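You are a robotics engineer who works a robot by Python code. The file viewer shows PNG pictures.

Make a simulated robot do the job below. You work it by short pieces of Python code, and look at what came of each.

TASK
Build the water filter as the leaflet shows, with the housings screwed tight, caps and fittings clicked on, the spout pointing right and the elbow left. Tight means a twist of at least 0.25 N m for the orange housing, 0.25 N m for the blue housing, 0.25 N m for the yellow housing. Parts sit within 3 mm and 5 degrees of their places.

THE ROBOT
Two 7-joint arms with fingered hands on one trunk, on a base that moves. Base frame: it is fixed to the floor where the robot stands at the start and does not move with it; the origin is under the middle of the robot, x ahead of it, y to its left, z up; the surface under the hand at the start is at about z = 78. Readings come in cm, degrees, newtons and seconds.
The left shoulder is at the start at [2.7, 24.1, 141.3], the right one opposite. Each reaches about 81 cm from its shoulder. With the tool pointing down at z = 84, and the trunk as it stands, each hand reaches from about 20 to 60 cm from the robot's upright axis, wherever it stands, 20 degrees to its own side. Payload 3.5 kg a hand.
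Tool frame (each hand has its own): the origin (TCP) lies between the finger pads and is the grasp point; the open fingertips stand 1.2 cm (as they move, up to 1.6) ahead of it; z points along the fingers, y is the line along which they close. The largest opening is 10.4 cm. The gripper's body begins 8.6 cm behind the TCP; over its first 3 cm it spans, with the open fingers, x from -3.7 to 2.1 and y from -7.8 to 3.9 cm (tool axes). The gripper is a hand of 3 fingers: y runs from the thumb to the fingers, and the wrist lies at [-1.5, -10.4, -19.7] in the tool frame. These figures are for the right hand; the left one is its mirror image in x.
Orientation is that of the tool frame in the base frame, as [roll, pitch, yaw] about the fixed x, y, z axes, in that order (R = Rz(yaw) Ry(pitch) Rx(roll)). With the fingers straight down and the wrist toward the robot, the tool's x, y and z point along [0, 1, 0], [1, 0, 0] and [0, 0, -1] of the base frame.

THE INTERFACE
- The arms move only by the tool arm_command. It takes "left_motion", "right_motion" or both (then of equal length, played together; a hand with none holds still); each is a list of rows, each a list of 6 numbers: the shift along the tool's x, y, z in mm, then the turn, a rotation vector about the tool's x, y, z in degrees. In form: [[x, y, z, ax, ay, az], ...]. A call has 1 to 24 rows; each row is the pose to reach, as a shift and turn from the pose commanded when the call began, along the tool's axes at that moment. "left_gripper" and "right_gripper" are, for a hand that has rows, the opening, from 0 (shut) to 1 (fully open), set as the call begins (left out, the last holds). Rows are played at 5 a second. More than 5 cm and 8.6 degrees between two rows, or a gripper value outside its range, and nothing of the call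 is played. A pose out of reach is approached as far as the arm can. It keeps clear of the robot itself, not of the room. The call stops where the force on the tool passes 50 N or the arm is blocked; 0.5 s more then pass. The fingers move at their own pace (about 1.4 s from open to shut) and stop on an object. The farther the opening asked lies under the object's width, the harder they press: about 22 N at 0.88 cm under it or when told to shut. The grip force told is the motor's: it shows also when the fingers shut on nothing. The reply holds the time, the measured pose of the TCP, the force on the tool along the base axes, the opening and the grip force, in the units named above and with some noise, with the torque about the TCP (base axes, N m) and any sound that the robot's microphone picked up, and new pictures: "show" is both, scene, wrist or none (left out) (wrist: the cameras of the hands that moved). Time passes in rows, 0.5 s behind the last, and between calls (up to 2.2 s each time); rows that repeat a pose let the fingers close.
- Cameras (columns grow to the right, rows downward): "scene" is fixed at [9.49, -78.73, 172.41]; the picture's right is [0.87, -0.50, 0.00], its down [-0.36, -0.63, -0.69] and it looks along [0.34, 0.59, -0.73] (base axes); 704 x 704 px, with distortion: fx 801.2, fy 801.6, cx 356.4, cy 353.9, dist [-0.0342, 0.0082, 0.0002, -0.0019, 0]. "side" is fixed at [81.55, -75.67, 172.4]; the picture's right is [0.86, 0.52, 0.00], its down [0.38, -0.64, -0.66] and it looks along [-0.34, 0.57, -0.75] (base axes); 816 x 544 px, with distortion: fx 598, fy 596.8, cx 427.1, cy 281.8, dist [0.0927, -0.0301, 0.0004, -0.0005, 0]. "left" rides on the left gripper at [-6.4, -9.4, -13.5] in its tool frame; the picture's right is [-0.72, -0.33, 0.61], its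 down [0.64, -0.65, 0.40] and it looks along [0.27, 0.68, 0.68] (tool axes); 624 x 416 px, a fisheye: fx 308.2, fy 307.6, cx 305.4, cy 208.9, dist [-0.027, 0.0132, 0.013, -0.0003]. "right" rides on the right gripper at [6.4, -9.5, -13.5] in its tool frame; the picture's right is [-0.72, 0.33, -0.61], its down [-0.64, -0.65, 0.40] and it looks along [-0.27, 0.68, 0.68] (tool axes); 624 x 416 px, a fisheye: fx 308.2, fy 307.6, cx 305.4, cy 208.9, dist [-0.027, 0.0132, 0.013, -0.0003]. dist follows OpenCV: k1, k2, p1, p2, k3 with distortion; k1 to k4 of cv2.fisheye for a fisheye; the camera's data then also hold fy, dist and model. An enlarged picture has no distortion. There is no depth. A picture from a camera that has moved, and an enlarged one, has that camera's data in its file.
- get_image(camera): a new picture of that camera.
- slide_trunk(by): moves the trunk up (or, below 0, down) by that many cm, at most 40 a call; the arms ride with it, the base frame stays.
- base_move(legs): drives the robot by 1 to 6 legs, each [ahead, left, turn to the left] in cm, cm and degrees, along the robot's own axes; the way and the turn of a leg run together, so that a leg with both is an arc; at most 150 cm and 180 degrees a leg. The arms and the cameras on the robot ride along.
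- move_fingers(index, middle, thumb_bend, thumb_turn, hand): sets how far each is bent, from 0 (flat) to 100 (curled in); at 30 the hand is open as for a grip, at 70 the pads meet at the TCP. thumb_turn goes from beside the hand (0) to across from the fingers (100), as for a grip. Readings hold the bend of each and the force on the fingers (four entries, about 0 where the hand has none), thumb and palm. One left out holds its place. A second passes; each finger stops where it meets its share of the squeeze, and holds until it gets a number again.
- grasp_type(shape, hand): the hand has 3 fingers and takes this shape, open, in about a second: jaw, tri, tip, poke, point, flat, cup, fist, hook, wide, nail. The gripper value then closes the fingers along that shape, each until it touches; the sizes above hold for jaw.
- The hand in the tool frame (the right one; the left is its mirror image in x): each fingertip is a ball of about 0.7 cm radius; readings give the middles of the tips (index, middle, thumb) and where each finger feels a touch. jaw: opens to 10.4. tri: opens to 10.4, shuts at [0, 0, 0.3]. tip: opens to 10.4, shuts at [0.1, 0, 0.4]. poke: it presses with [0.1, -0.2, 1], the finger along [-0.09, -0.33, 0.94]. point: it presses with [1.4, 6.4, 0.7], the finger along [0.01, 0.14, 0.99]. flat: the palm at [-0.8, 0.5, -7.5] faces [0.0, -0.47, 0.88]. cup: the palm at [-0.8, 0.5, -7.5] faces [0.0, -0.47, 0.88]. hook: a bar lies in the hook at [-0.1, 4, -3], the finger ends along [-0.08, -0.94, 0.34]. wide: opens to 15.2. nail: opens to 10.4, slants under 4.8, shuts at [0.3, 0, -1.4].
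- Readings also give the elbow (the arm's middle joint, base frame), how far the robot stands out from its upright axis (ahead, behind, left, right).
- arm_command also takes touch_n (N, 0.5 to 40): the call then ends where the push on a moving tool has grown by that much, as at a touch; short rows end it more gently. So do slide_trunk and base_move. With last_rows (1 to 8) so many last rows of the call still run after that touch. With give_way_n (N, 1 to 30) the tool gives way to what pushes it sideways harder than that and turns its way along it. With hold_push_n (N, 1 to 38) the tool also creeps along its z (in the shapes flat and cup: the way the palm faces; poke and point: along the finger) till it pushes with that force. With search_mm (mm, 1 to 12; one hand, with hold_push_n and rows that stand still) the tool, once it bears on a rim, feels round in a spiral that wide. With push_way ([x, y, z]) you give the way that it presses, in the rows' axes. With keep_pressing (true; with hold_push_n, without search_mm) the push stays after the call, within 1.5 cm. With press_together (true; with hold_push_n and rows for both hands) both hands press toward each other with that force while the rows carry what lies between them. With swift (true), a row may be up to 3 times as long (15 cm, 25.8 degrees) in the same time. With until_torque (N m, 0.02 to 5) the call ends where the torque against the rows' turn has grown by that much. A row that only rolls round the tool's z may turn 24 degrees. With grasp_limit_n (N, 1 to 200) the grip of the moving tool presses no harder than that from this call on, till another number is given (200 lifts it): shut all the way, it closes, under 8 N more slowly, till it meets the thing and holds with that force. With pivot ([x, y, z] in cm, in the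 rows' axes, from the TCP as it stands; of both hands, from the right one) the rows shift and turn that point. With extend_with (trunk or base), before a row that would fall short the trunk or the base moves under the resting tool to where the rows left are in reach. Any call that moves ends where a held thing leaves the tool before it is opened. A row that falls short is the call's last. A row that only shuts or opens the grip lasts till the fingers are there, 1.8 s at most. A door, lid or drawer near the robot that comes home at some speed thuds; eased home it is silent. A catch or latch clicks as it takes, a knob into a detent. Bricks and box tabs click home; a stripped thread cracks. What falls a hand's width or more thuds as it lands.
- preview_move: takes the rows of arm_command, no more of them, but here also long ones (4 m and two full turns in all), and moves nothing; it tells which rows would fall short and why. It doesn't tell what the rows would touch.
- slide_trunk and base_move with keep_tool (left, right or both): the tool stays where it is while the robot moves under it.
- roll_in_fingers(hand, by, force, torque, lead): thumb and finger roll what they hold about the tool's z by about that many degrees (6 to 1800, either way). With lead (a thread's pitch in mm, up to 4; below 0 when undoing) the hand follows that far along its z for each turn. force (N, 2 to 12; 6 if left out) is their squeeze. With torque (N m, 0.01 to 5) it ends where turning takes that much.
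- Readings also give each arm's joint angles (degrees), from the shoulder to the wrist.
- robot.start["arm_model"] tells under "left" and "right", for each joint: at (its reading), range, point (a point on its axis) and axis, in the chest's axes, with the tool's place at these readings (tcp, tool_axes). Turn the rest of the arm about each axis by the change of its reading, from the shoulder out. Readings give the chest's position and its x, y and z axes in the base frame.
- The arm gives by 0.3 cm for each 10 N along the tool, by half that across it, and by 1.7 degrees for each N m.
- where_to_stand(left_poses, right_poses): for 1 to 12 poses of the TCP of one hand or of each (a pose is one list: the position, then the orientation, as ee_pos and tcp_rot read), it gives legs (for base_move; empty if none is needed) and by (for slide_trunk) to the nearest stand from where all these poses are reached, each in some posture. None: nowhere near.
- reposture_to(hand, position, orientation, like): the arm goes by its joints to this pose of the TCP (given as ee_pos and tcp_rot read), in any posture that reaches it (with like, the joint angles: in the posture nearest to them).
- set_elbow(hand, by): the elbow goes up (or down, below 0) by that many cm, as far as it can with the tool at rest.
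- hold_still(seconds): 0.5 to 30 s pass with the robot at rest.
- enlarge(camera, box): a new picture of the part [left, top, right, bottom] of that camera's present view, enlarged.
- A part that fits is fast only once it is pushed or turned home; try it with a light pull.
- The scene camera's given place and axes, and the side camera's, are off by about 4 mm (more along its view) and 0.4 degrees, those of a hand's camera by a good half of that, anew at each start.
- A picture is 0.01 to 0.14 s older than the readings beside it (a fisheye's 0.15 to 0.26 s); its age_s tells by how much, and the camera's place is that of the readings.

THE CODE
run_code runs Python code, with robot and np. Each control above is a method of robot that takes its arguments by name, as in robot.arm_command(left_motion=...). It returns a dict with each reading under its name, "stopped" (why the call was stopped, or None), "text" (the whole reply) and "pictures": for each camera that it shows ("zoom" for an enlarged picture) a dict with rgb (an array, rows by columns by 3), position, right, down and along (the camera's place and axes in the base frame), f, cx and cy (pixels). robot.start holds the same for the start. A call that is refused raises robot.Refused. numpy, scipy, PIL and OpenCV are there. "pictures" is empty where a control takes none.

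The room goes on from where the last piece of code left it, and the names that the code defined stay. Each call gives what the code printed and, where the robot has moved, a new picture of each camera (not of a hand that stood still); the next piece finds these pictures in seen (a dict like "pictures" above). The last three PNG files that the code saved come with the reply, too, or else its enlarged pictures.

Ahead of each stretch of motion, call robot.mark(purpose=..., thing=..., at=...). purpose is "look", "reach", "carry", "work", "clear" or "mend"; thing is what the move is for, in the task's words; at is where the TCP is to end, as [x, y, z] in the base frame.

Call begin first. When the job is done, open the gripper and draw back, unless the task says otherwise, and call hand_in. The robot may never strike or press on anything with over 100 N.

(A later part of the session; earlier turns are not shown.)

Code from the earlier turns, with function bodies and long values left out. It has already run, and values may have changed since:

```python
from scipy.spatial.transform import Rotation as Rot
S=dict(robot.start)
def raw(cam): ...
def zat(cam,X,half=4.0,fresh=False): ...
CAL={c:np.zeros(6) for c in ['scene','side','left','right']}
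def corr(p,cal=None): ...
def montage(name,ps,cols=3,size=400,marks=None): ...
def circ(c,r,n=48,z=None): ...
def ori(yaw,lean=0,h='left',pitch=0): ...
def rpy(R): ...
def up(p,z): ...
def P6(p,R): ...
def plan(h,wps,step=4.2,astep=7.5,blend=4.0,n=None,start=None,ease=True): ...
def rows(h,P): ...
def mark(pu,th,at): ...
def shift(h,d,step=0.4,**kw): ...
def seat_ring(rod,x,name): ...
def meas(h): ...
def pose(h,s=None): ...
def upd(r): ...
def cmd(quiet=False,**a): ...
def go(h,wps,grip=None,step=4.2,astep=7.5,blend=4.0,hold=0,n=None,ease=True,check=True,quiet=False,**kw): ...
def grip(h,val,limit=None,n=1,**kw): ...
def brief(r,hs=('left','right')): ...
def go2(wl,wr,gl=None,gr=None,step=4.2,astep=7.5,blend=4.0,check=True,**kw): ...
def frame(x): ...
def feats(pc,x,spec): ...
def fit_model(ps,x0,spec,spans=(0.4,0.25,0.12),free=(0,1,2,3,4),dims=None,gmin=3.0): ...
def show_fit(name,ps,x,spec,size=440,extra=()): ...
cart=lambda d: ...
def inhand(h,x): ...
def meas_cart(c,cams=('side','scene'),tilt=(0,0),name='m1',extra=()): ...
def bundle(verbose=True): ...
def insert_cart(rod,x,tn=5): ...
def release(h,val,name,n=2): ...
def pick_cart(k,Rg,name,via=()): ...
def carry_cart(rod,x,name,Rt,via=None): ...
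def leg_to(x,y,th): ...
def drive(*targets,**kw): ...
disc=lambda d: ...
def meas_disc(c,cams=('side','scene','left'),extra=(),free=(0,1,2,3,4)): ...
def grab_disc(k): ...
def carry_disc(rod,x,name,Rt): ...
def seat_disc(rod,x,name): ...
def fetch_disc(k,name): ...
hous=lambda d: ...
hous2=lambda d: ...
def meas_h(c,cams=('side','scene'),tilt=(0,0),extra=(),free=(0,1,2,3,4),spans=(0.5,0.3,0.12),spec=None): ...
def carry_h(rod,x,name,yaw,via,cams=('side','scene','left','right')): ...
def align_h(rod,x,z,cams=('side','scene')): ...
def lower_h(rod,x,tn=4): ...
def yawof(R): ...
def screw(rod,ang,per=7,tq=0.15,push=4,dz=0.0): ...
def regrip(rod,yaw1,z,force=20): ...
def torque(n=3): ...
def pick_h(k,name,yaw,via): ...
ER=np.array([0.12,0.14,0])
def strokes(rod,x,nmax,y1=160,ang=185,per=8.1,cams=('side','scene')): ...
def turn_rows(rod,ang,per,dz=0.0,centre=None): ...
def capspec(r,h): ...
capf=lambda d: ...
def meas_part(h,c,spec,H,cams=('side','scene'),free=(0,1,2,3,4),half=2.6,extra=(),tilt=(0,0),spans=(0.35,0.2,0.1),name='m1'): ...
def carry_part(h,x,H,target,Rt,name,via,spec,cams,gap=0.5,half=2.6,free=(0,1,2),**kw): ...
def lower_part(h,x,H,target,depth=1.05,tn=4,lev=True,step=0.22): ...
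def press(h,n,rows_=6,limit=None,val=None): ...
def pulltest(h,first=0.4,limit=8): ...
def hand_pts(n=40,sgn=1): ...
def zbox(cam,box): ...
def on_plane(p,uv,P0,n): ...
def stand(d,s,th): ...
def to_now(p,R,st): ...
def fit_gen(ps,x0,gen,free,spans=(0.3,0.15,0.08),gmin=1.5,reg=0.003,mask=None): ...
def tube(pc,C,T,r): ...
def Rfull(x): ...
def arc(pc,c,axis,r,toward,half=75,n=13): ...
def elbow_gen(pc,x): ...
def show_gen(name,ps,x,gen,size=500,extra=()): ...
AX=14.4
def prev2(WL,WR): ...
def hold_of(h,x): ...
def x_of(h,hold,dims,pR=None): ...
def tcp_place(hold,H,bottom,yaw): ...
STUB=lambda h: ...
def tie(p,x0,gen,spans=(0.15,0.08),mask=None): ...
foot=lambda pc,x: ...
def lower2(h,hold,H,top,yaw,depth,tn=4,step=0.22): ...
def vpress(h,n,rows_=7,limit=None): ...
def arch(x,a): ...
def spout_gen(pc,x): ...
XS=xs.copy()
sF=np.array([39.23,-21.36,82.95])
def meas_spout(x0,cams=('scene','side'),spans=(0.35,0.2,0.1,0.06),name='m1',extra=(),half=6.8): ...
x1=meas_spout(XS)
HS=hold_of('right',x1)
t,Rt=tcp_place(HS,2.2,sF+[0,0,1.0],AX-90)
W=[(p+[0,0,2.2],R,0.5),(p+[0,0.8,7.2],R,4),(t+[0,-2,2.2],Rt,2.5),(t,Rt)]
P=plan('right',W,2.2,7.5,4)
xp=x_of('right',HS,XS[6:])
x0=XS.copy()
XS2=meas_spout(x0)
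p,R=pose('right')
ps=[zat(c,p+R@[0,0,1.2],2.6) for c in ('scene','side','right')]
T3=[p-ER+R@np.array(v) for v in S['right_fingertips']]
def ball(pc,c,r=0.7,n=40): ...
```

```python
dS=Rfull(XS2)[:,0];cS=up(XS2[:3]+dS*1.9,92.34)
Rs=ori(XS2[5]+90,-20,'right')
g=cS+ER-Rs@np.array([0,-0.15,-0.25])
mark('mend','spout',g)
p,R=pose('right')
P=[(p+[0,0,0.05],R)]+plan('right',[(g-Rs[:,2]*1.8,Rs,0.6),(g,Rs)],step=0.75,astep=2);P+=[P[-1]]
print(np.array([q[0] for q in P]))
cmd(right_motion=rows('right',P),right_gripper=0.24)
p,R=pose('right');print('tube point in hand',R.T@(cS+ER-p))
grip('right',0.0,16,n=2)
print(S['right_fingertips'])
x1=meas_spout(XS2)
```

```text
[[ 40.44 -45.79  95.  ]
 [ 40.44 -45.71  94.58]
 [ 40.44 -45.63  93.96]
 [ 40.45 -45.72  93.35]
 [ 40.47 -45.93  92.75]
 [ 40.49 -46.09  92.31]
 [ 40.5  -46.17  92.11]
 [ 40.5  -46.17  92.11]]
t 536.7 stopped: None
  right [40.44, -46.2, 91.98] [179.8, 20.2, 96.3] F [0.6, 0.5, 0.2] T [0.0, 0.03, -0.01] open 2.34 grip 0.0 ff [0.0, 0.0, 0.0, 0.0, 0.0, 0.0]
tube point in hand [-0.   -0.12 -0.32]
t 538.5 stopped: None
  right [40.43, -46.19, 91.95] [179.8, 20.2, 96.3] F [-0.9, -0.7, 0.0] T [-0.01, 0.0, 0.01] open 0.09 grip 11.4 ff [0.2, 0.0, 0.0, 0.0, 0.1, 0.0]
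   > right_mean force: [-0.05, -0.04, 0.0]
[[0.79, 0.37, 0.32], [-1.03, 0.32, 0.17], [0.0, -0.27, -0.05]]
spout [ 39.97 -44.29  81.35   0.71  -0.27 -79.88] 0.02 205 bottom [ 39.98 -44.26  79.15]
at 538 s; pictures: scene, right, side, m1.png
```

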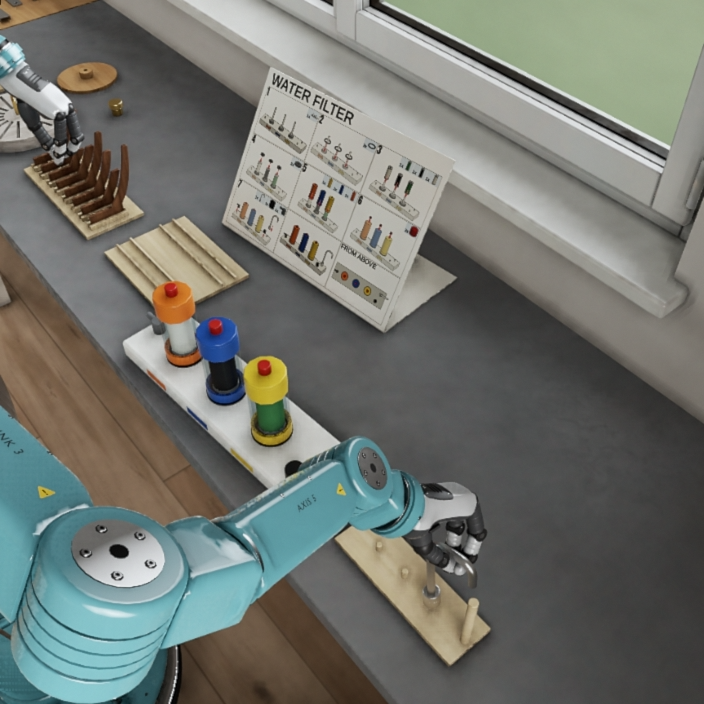

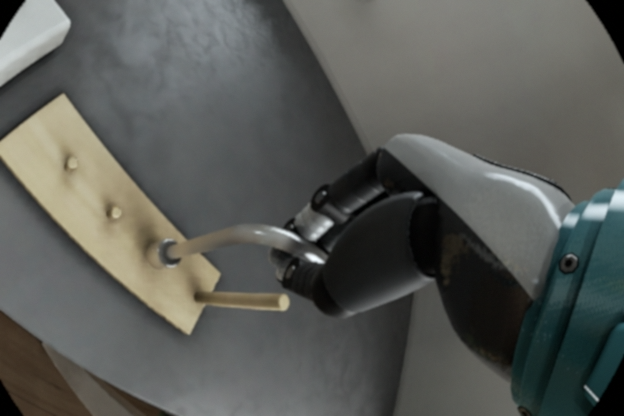

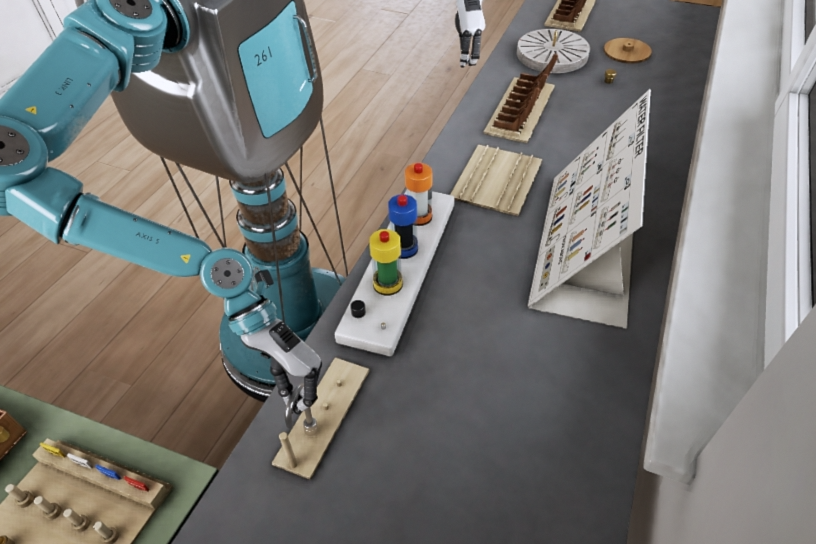

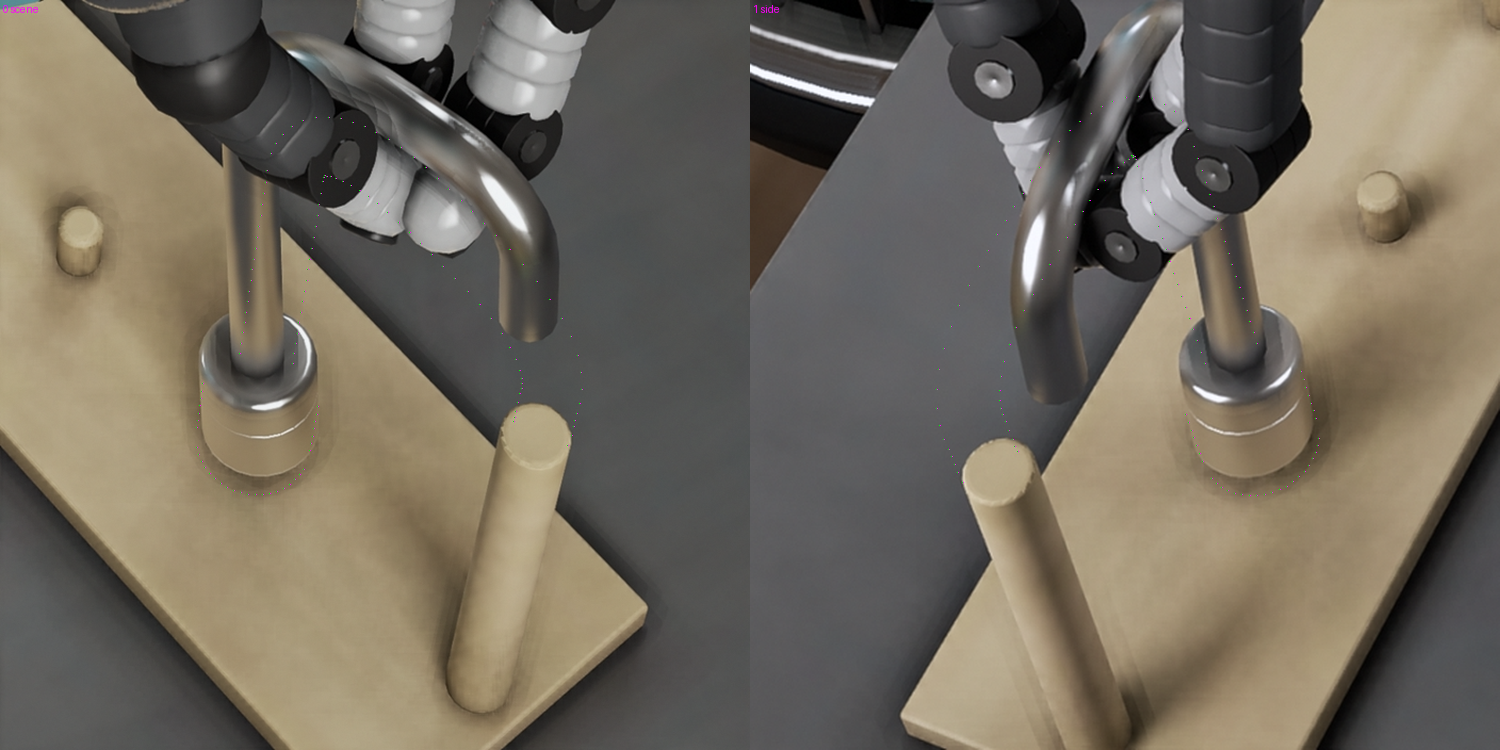

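```python
for c in CAL: raw(c)
ps=[zat(c,[40.3,-46,87.5],7.5) for c in ('scene','side')]
best=[]
for tx in (-4,-7,-10):
    for yw in (-84,-78):
        x0=XS2.copy();x0[2]+=0.85;x0[1]+=0.1;x0[3]=tx;x0[4]=0;x0[5]=yw
        x,e,n=fit_gen(ps,x0,spout_gen,[0,1,2,3,4,5],spans=(0.6,0.35,0.2,0.1,0.06));best.append((e,n,x));print(x[:6],e,n)
xh=min(best,key=lambda b:b[0]/b[1])[2];print('bottom',xh[:3]-frame(xh)[:,2]*2.2)
show_gen('m1',ps,xh,spout_gen,size=750)
p,R=pose('right');a=np.radians(np.arange(30,130,15));l,h=arch(xh,a);Rf=Rfull(xh)
print((xh[:3]+np.outer(l,Rf[:,0])+np.outer(h,Rf[:,2])+ER-p)@R)
pg=[zat(c,[39.17,-39.36,79.6],1.6) for c in ('scene','side')]
print(fit_model(pg,[39.17,-39.36,80.1,0,0],lambda d:[('far',d[0]-0.03,-0.03),('side',d[0],-0.2,-0.9),('near',d[0],-d[1])],spans=(0.2,0.1,0.06),free=(0,1,2),dims=[0.42,1.1],gmin=1.0))
montage('m2',[zat(c,[40,-44.3,80.2],2.2) for c in ('scene','side','right')],3,500,[circ([40.0,-44.28,0],0.42,z=80.1)])
```

```text
[ 40.03 -44.19  82.12  -3.46   0.95 -83.12] 0.011 231
[ 40.05 -44.21  82.18  -3.87   1.68 -84.56] 0.014 226
[ 40.01 -44.07  82.1   -7.74   0.44 -85.41] 0.012 231
[ 39.95 -44.12  82.16  -6.43  -1.87 -72.15] 0.008 263
[ 40.01 -43.98  82.09 -10.82  -0.09 -83.34] 0.014 225
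[ 39.95 -44.12  82.17  -6.46  -1.9  -72.12] 0.008 264
bottom [ 40.02 -44.37  79.98]
[[ 2.77 -0.26 -1.05]
 [ 2.17 -0.17 -1.53]
 [ 1.47 -0.06 -1.82]
 [ 0.73  0.08 -1.91]
 [-0.    0.23 -1.8 ]
 [-0.74  0.38 -1.64]
 [-1.54  0.55 -1.39]]
(array([ 39.17, -39.33,  80.25,   0.  ,   0.  ,   0.43,   1.27]), 0.007, 101)
at 538 s; pictures: m1.png, m2.png
```

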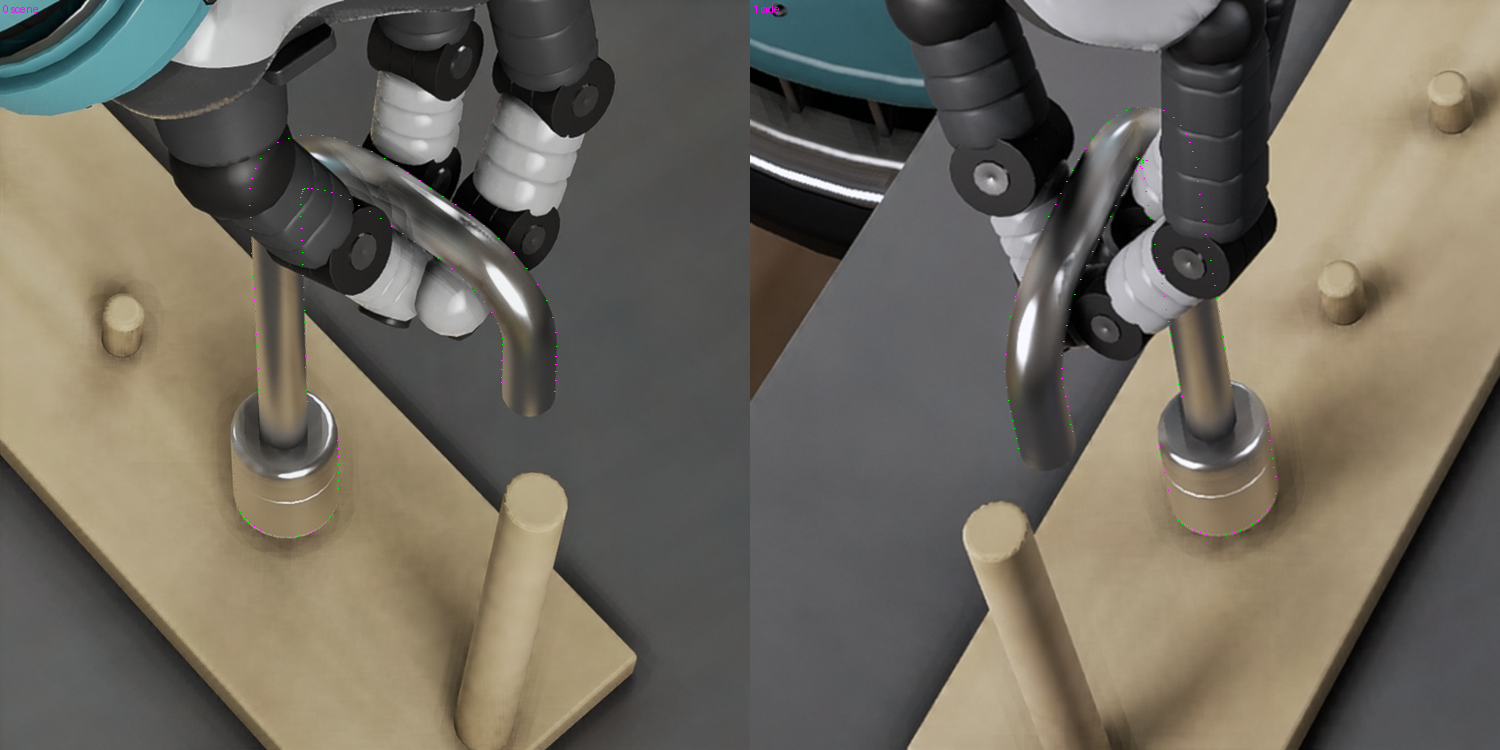

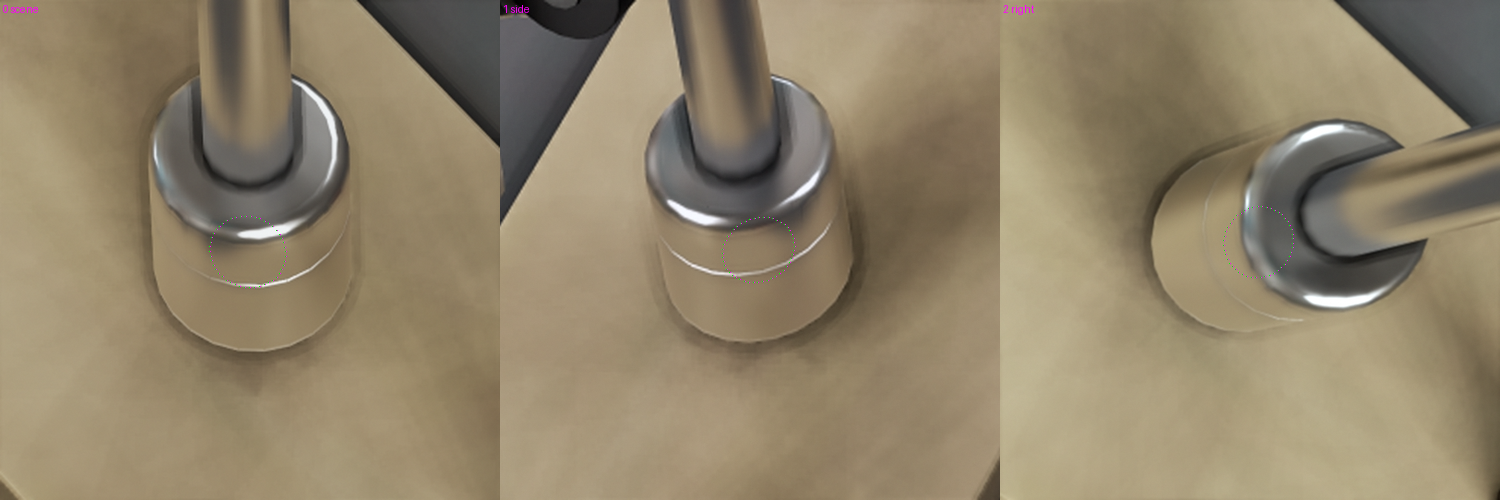

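```python
Hh=hold_of('right',xh)
t,Rt=tcp_place(Hh,2.2,np.array([40.0,-44.3,79.04]),-80.3);p,R=pose('right');print(p,t,rpy(Rt))
mark('mend','spout',t)
Rm=Rot.from_rotvec(0.5*Rot.from_matrix(Rt@R.T).as_rotvec()).as_matrix()@R
go('right',[((p+t)/2-[0,0,0.12],Rm,0.3),(t,Rt,0.1),(t-[0,0,0.25],Rt)],step=0.35,astep=2,hold=1,touch_n=4,ease=False)
x1=meas_spout(XS)
```

```text
[ 40.46 -46.19  92.01] [ 40.38 -47.55  90.76] [-178.98730961765267, 13.608389994122668, 88.49566259653646]
t 540.8 stopped: stopped in row 8 (right hand): the held thing left the tool; the commanded pose is now the measured one
  right [40.55, -47.45, 90.47] [-179.1, 13.6, 88.8] F [-1.0, 0.6, 0.3] T [0.0, -0.03, 0.01] open 0.0 grip 10.5 ff [0.1, 0.0, 0.0, 0.0, 0.0, 0.0]
spout [ 39.94 -44.32  81.32   0.75  -1.17 -74.79] 0.013 266 bottom [ 39.99 -44.3   79.12]
at 541 s; pictures: scene, right, side, m1.png
```

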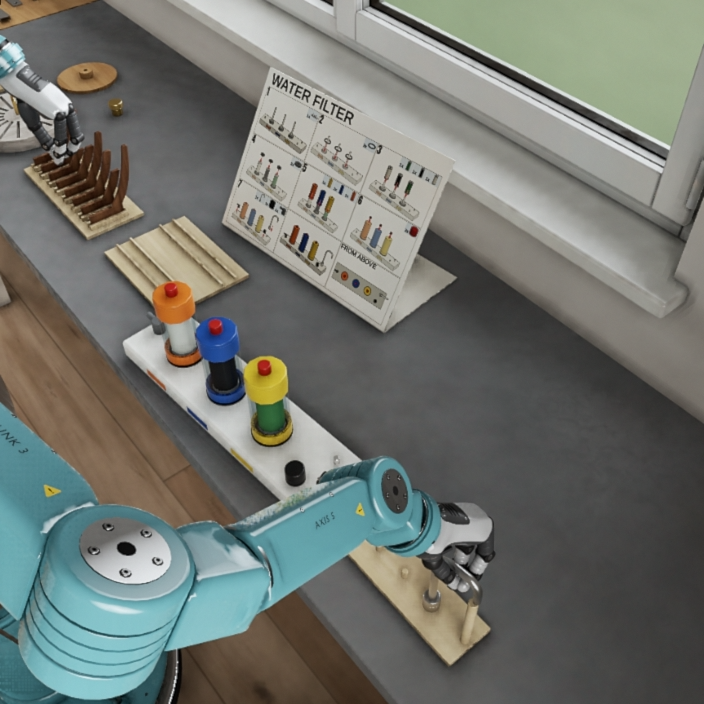

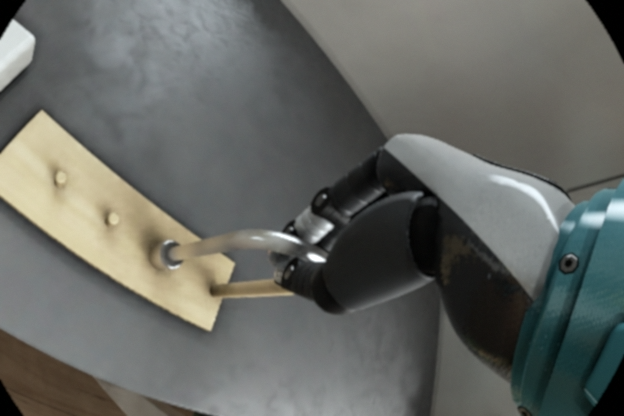

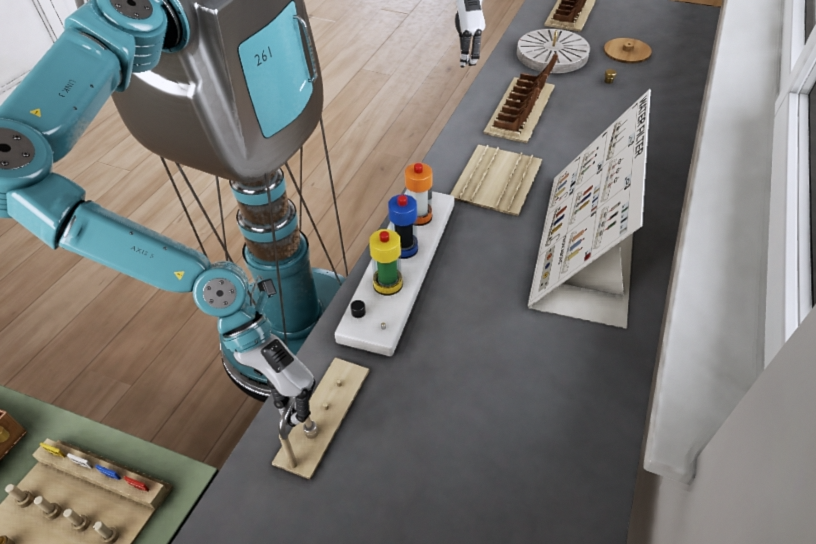

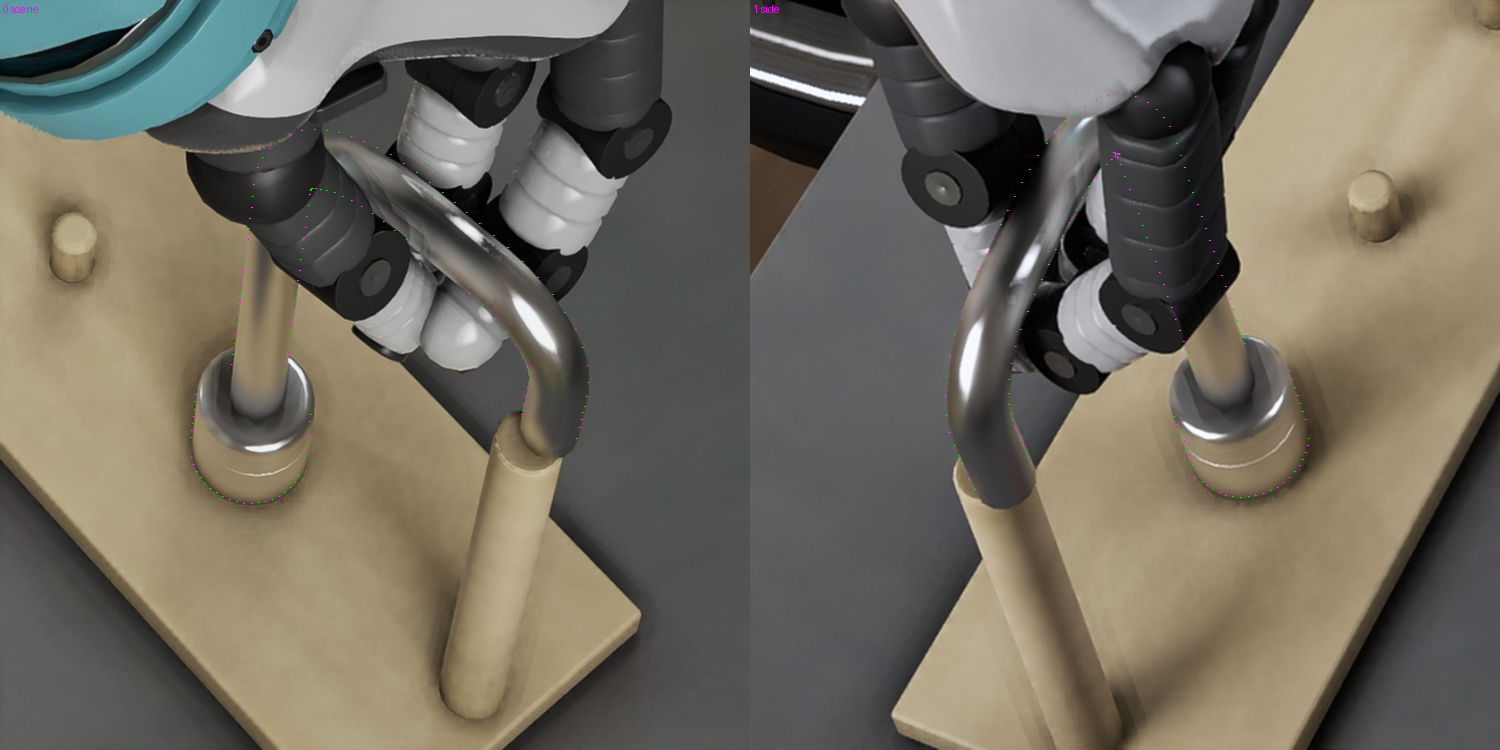

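```python
def spout_line(x):
    Rf=Rfull(x);a=np.radians(np.linspace(0,195,40));l,h=arch(x,a)
    return np.concatenate([x[:3]+np.outer(np.linspace(0,8.4,30),Rf[:,2]),x[:3]+np.outer(l,Rf[:,0])+np.outer(h,Rf[:,2])])
Rv=ori(x1[5]+90);cR=x1[:3]+Rfull(x1)[:,2]*7.0
g=cR+ER-Rv@np.array([0,0.0,0.35]);p,R=pose('right');print(cR,g)
Rm=ori(9,-9,'right');pm=up(x1[:3]+Rfull(x1)[:,0]*2.4,89.9)+ER
P=[(p,R)]+plan('right',[(pm,Rm,1.0),(g,Rv)],step=0.9,astep=4);P+=[P[-1]]*2
Ln=spout_line(x1)+ER
fing=np.array([[0.88,2.3,0.38],[-0.88,2.3,0.38],[0,-2.4,0.3],[0.88,3.3,-1.0],[-0.88,3.3,-1.0],[0,-3.4,-1.0]])
print([round(float(np.min(np.linalg.norm((q+fing@Rq.T)[:,None]-Ln[None],axis=2))-1.2),2) for q,Rq in P])
mark('mend','spout',g)
cmd(right_motion=rows('right',P),right_gripper=0.30)
x1=meas_spout(x1)
p,R=pose('right');cR=x1[:3]+Rfull(x1)[:,2]*7.0;print('riser in hand',R.T@(cR+ER-p),S['right_fingertips'])
ps=[zat(c,cR,2.6) for c in ('scene','side','right')];T3=[p-ER+R@np.array(v) for v in S['right_fingertips']]
montage('m2',ps,3,520,{i:[ball(corr(q),c+(ER if q['cam']=='right' else 0)) for c in T3]+[spout_gen(corr(q),x1)[0]+(ER if q['cam']=='right' else 0)] for i,q in enumerate(ps)})
```

```text
[ 39.8  -44.42  88.32] [ 39.92 -44.28  88.67]
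[0.84, 1.13, 1.63, 1.87, 1.48, 1.2, 1.19, 1.2, 1.2, 1.2]
t 543.7 stopped: None
  right [39.87, -44.25, 88.91] [179.9, -0.1, 105.0] F [0.1, -0.5, -0.9] T [-0.03, 0.01, 0.01] open 2.94 grip 0.0 ff [0.0, 0.0, 0.0, 0.0, 0.0, 0.0]
   > right_mean force: [-0.13, 0.03, -0.07]
spout [ 39.94 -44.34  81.29   0.79  -1.46 -74.13] 0.008 271 bottom [ 39.99 -44.31  79.09]
riser in hand [ 0.01 -0.    0.54] [[0.84, 2.15, 0.41], [-0.87, 2.29, 0.44], [0.05, -2.38, 0.34]]
at 544 s; pictures: scene, right, side, m1.png, m2.png
```

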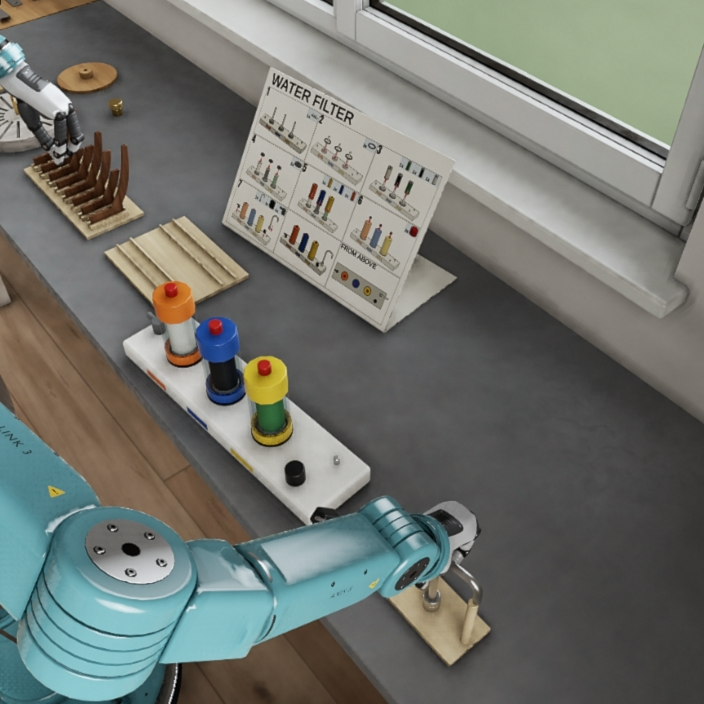

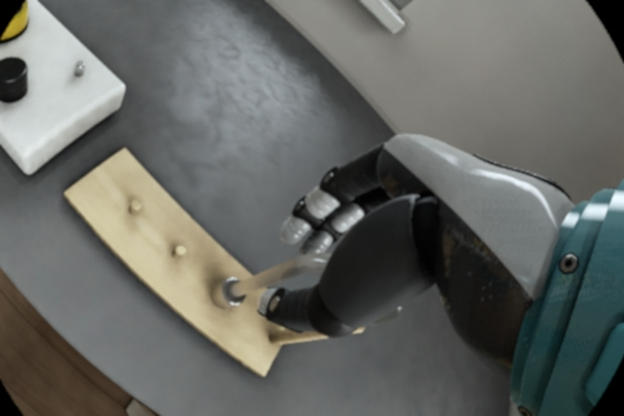

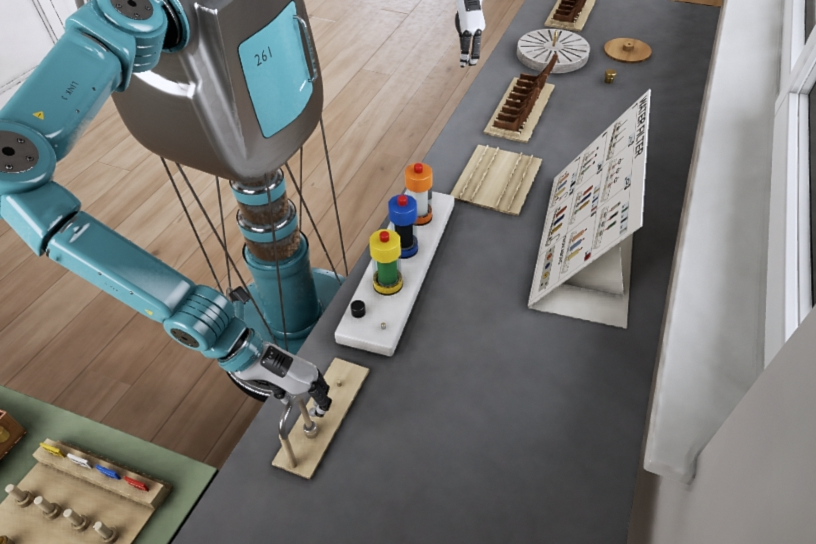

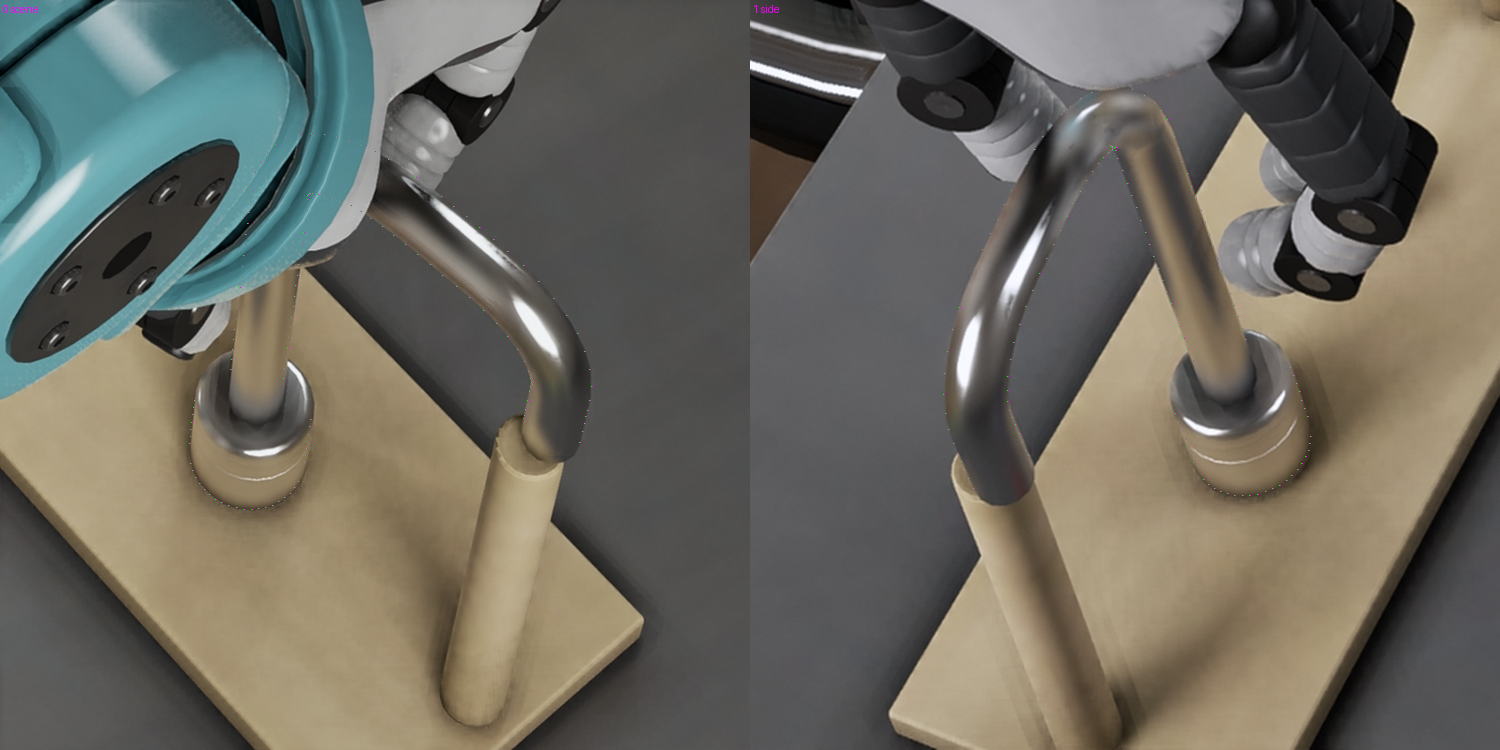

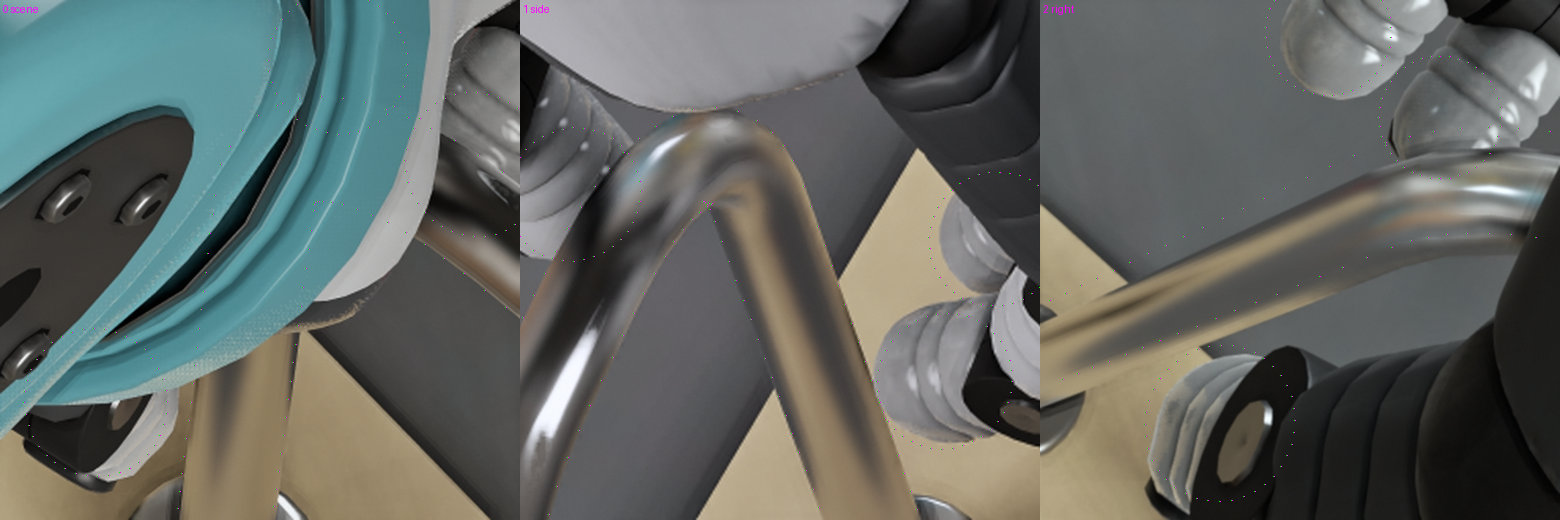

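```python
pr=raw('right');q=zat('right',cR,3.0)
p,R=pose('right');pc_=np.array(pr['position']);print('cam in tool',R.T@(pc_-p))
ptool=pc_-R@np.array([6.4,-9.5,-13.5])
def riser_gen(pc,x):
    u=frame(x)[:,2];s=np.linspace(3.5,8.2,16);return tube(pc,x[:3]+np.outer(s,u),np.tile(u,(16,1)),0.49)
for fr in ([0],[1]):
    xr,e,n=fit_gen([q],x1,riser_gen,fr,spans=(0.4,0.2,0.1));print(fr,e,n,R.T@(xr[:3]+frame(xr)[:,2]*7-ptool))
T3=[ptool+R@np.array(v) for v in [[0.87,2.22,0.4],[-0.87,2.22,0.4],[0,-2.35,0.32]]]
montage('m2',[q],1,800,{0:[ball(corr(q),c,0.66) for c in T3]+[riser_gen(corr(q),xr)[0]]+[ptool+np.outer(np.linspace(-2,3,40),R[:,2])]})
```

```text
cam in tool [  6.31  -9.48 -13.55]
[0] 0.006 32 [ 0.03 -0.29  0.59]
[1] 0.003 33 [-0.04 -0.19  0.59]
at 544 s; pictures: m2.png
```

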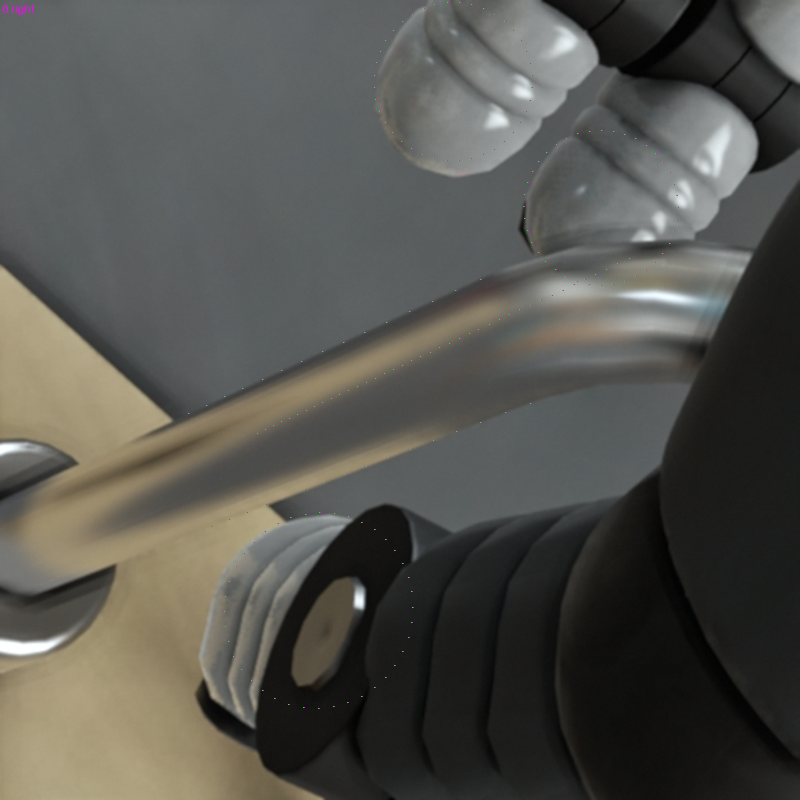

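```python
cmd(right_motion=[[-0.7,-0.4,0,0,0,0]]*2,right_gripper=0.0,grasp_limit_n=12)
print(S['right_fingertips'])
x2=meas_spout(x1)
```

```text
t 545.5 stopped: None
  right [39.86, -44.28, 88.89] [179.9, 0.0, 105.0] F [-1.1, 1.0, 0.2] T [0.0, -0.03, 0.0] open 0.01 grip 8.3 ff [6.7, 8.5, 0.1, 0.0, 7.3, 0.0]
   > right_touch: [[0.43, 0.28, 0.44], [-0.49, 0.52, 0.7], [-0.02, -0.42, 0.19]]
[[0.79, 0.41, 0.44], [-0.89, 0.75, 0.38], [0.02, -0.95, 0.37]]
spout [ 39.95 -44.32  81.36   0.91  -0.16 -76.6 ] 0.011 276 bottom [ 39.96 -44.29  79.16]
at 546 s; pictures: scene, right, side, m1.png
```

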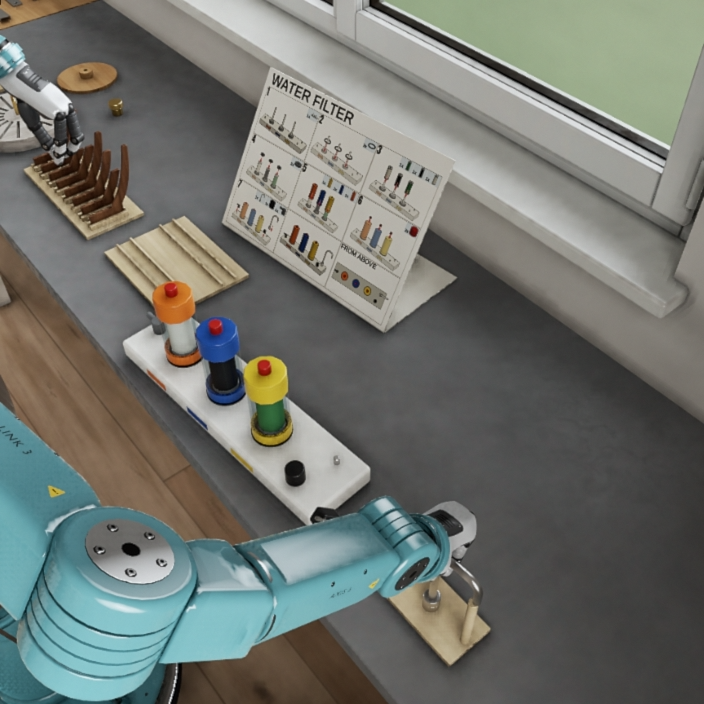

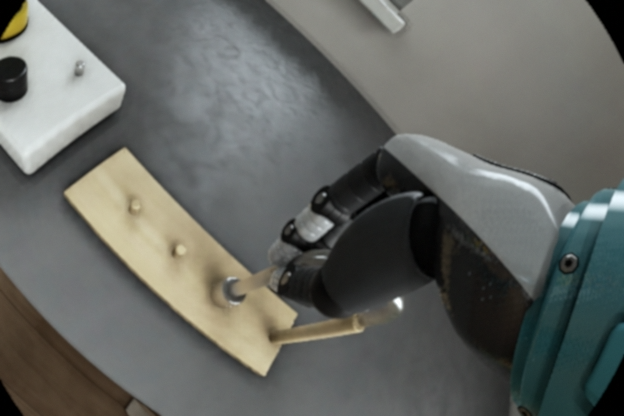

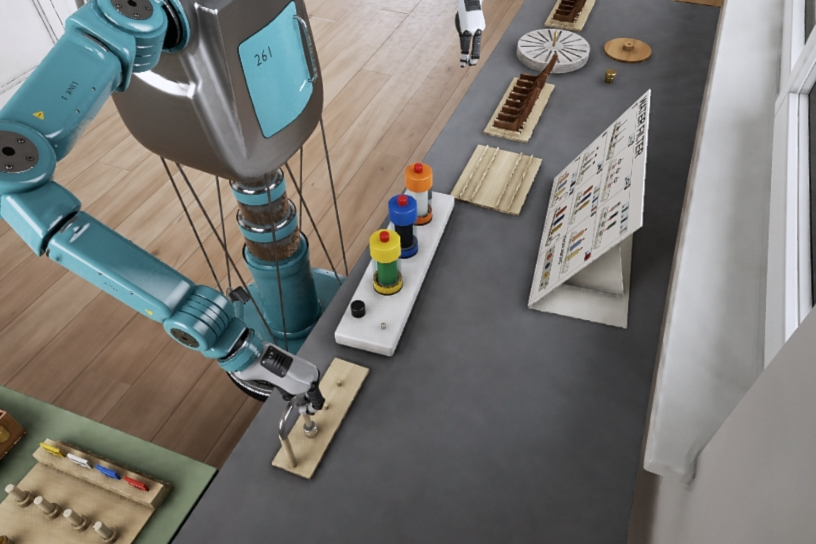

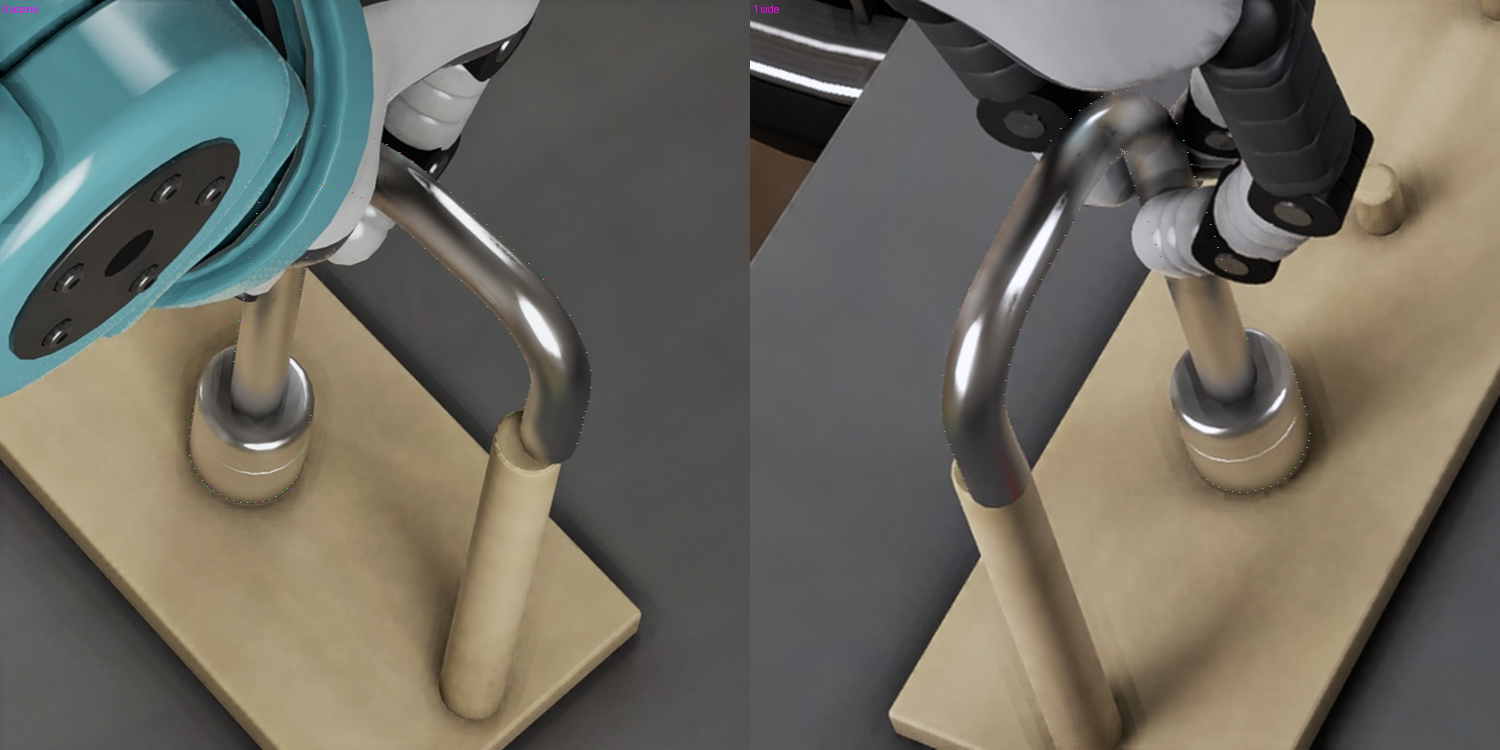

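```python
mark('carry','spout',up(sF,91.6))
HS=hold_of('right',x2)
shift('right',[0,0,0.8],step=0.3,hold=2,ease=False)
print(S['right_fingertips'])
xp=x_of('right',HS,XS[6:]);print(xp[:6])
x3=meas_spout(xp)
```

```text
t 546.9 stopped: None
  right [39.87, -44.3, 89.65] [179.9, 0.0, 105.0] F [-0.3, 0.0, -1.3] T [-0.04, -0.07, 0.01] open 0.0 grip 11.5 ff [5.9, 10.0, 0.0, 0.1, 9.1, 0.1]
   > right_mean force: [0.46, 0.22, -1.06]
   > right_touch: [[0.4, 0.36, 0.35], [-0.51, 0.43, 0.68], [0.06, -0.27, 0.17]]
[[0.92, 0.3, 0.35], [-0.89, 0.75, 0.38], [0.06, -0.85, 0.18]]
[ 39.98 -44.3   82.12   0.95  -0.21 -76.62]
spout [ 39.95 -44.29  82.08   0.65   0.05 -79.98] 0.009 276 bottom [ 39.95 -44.27  79.88]
at 547 s; pictures: scene, right, side, m1.png
```

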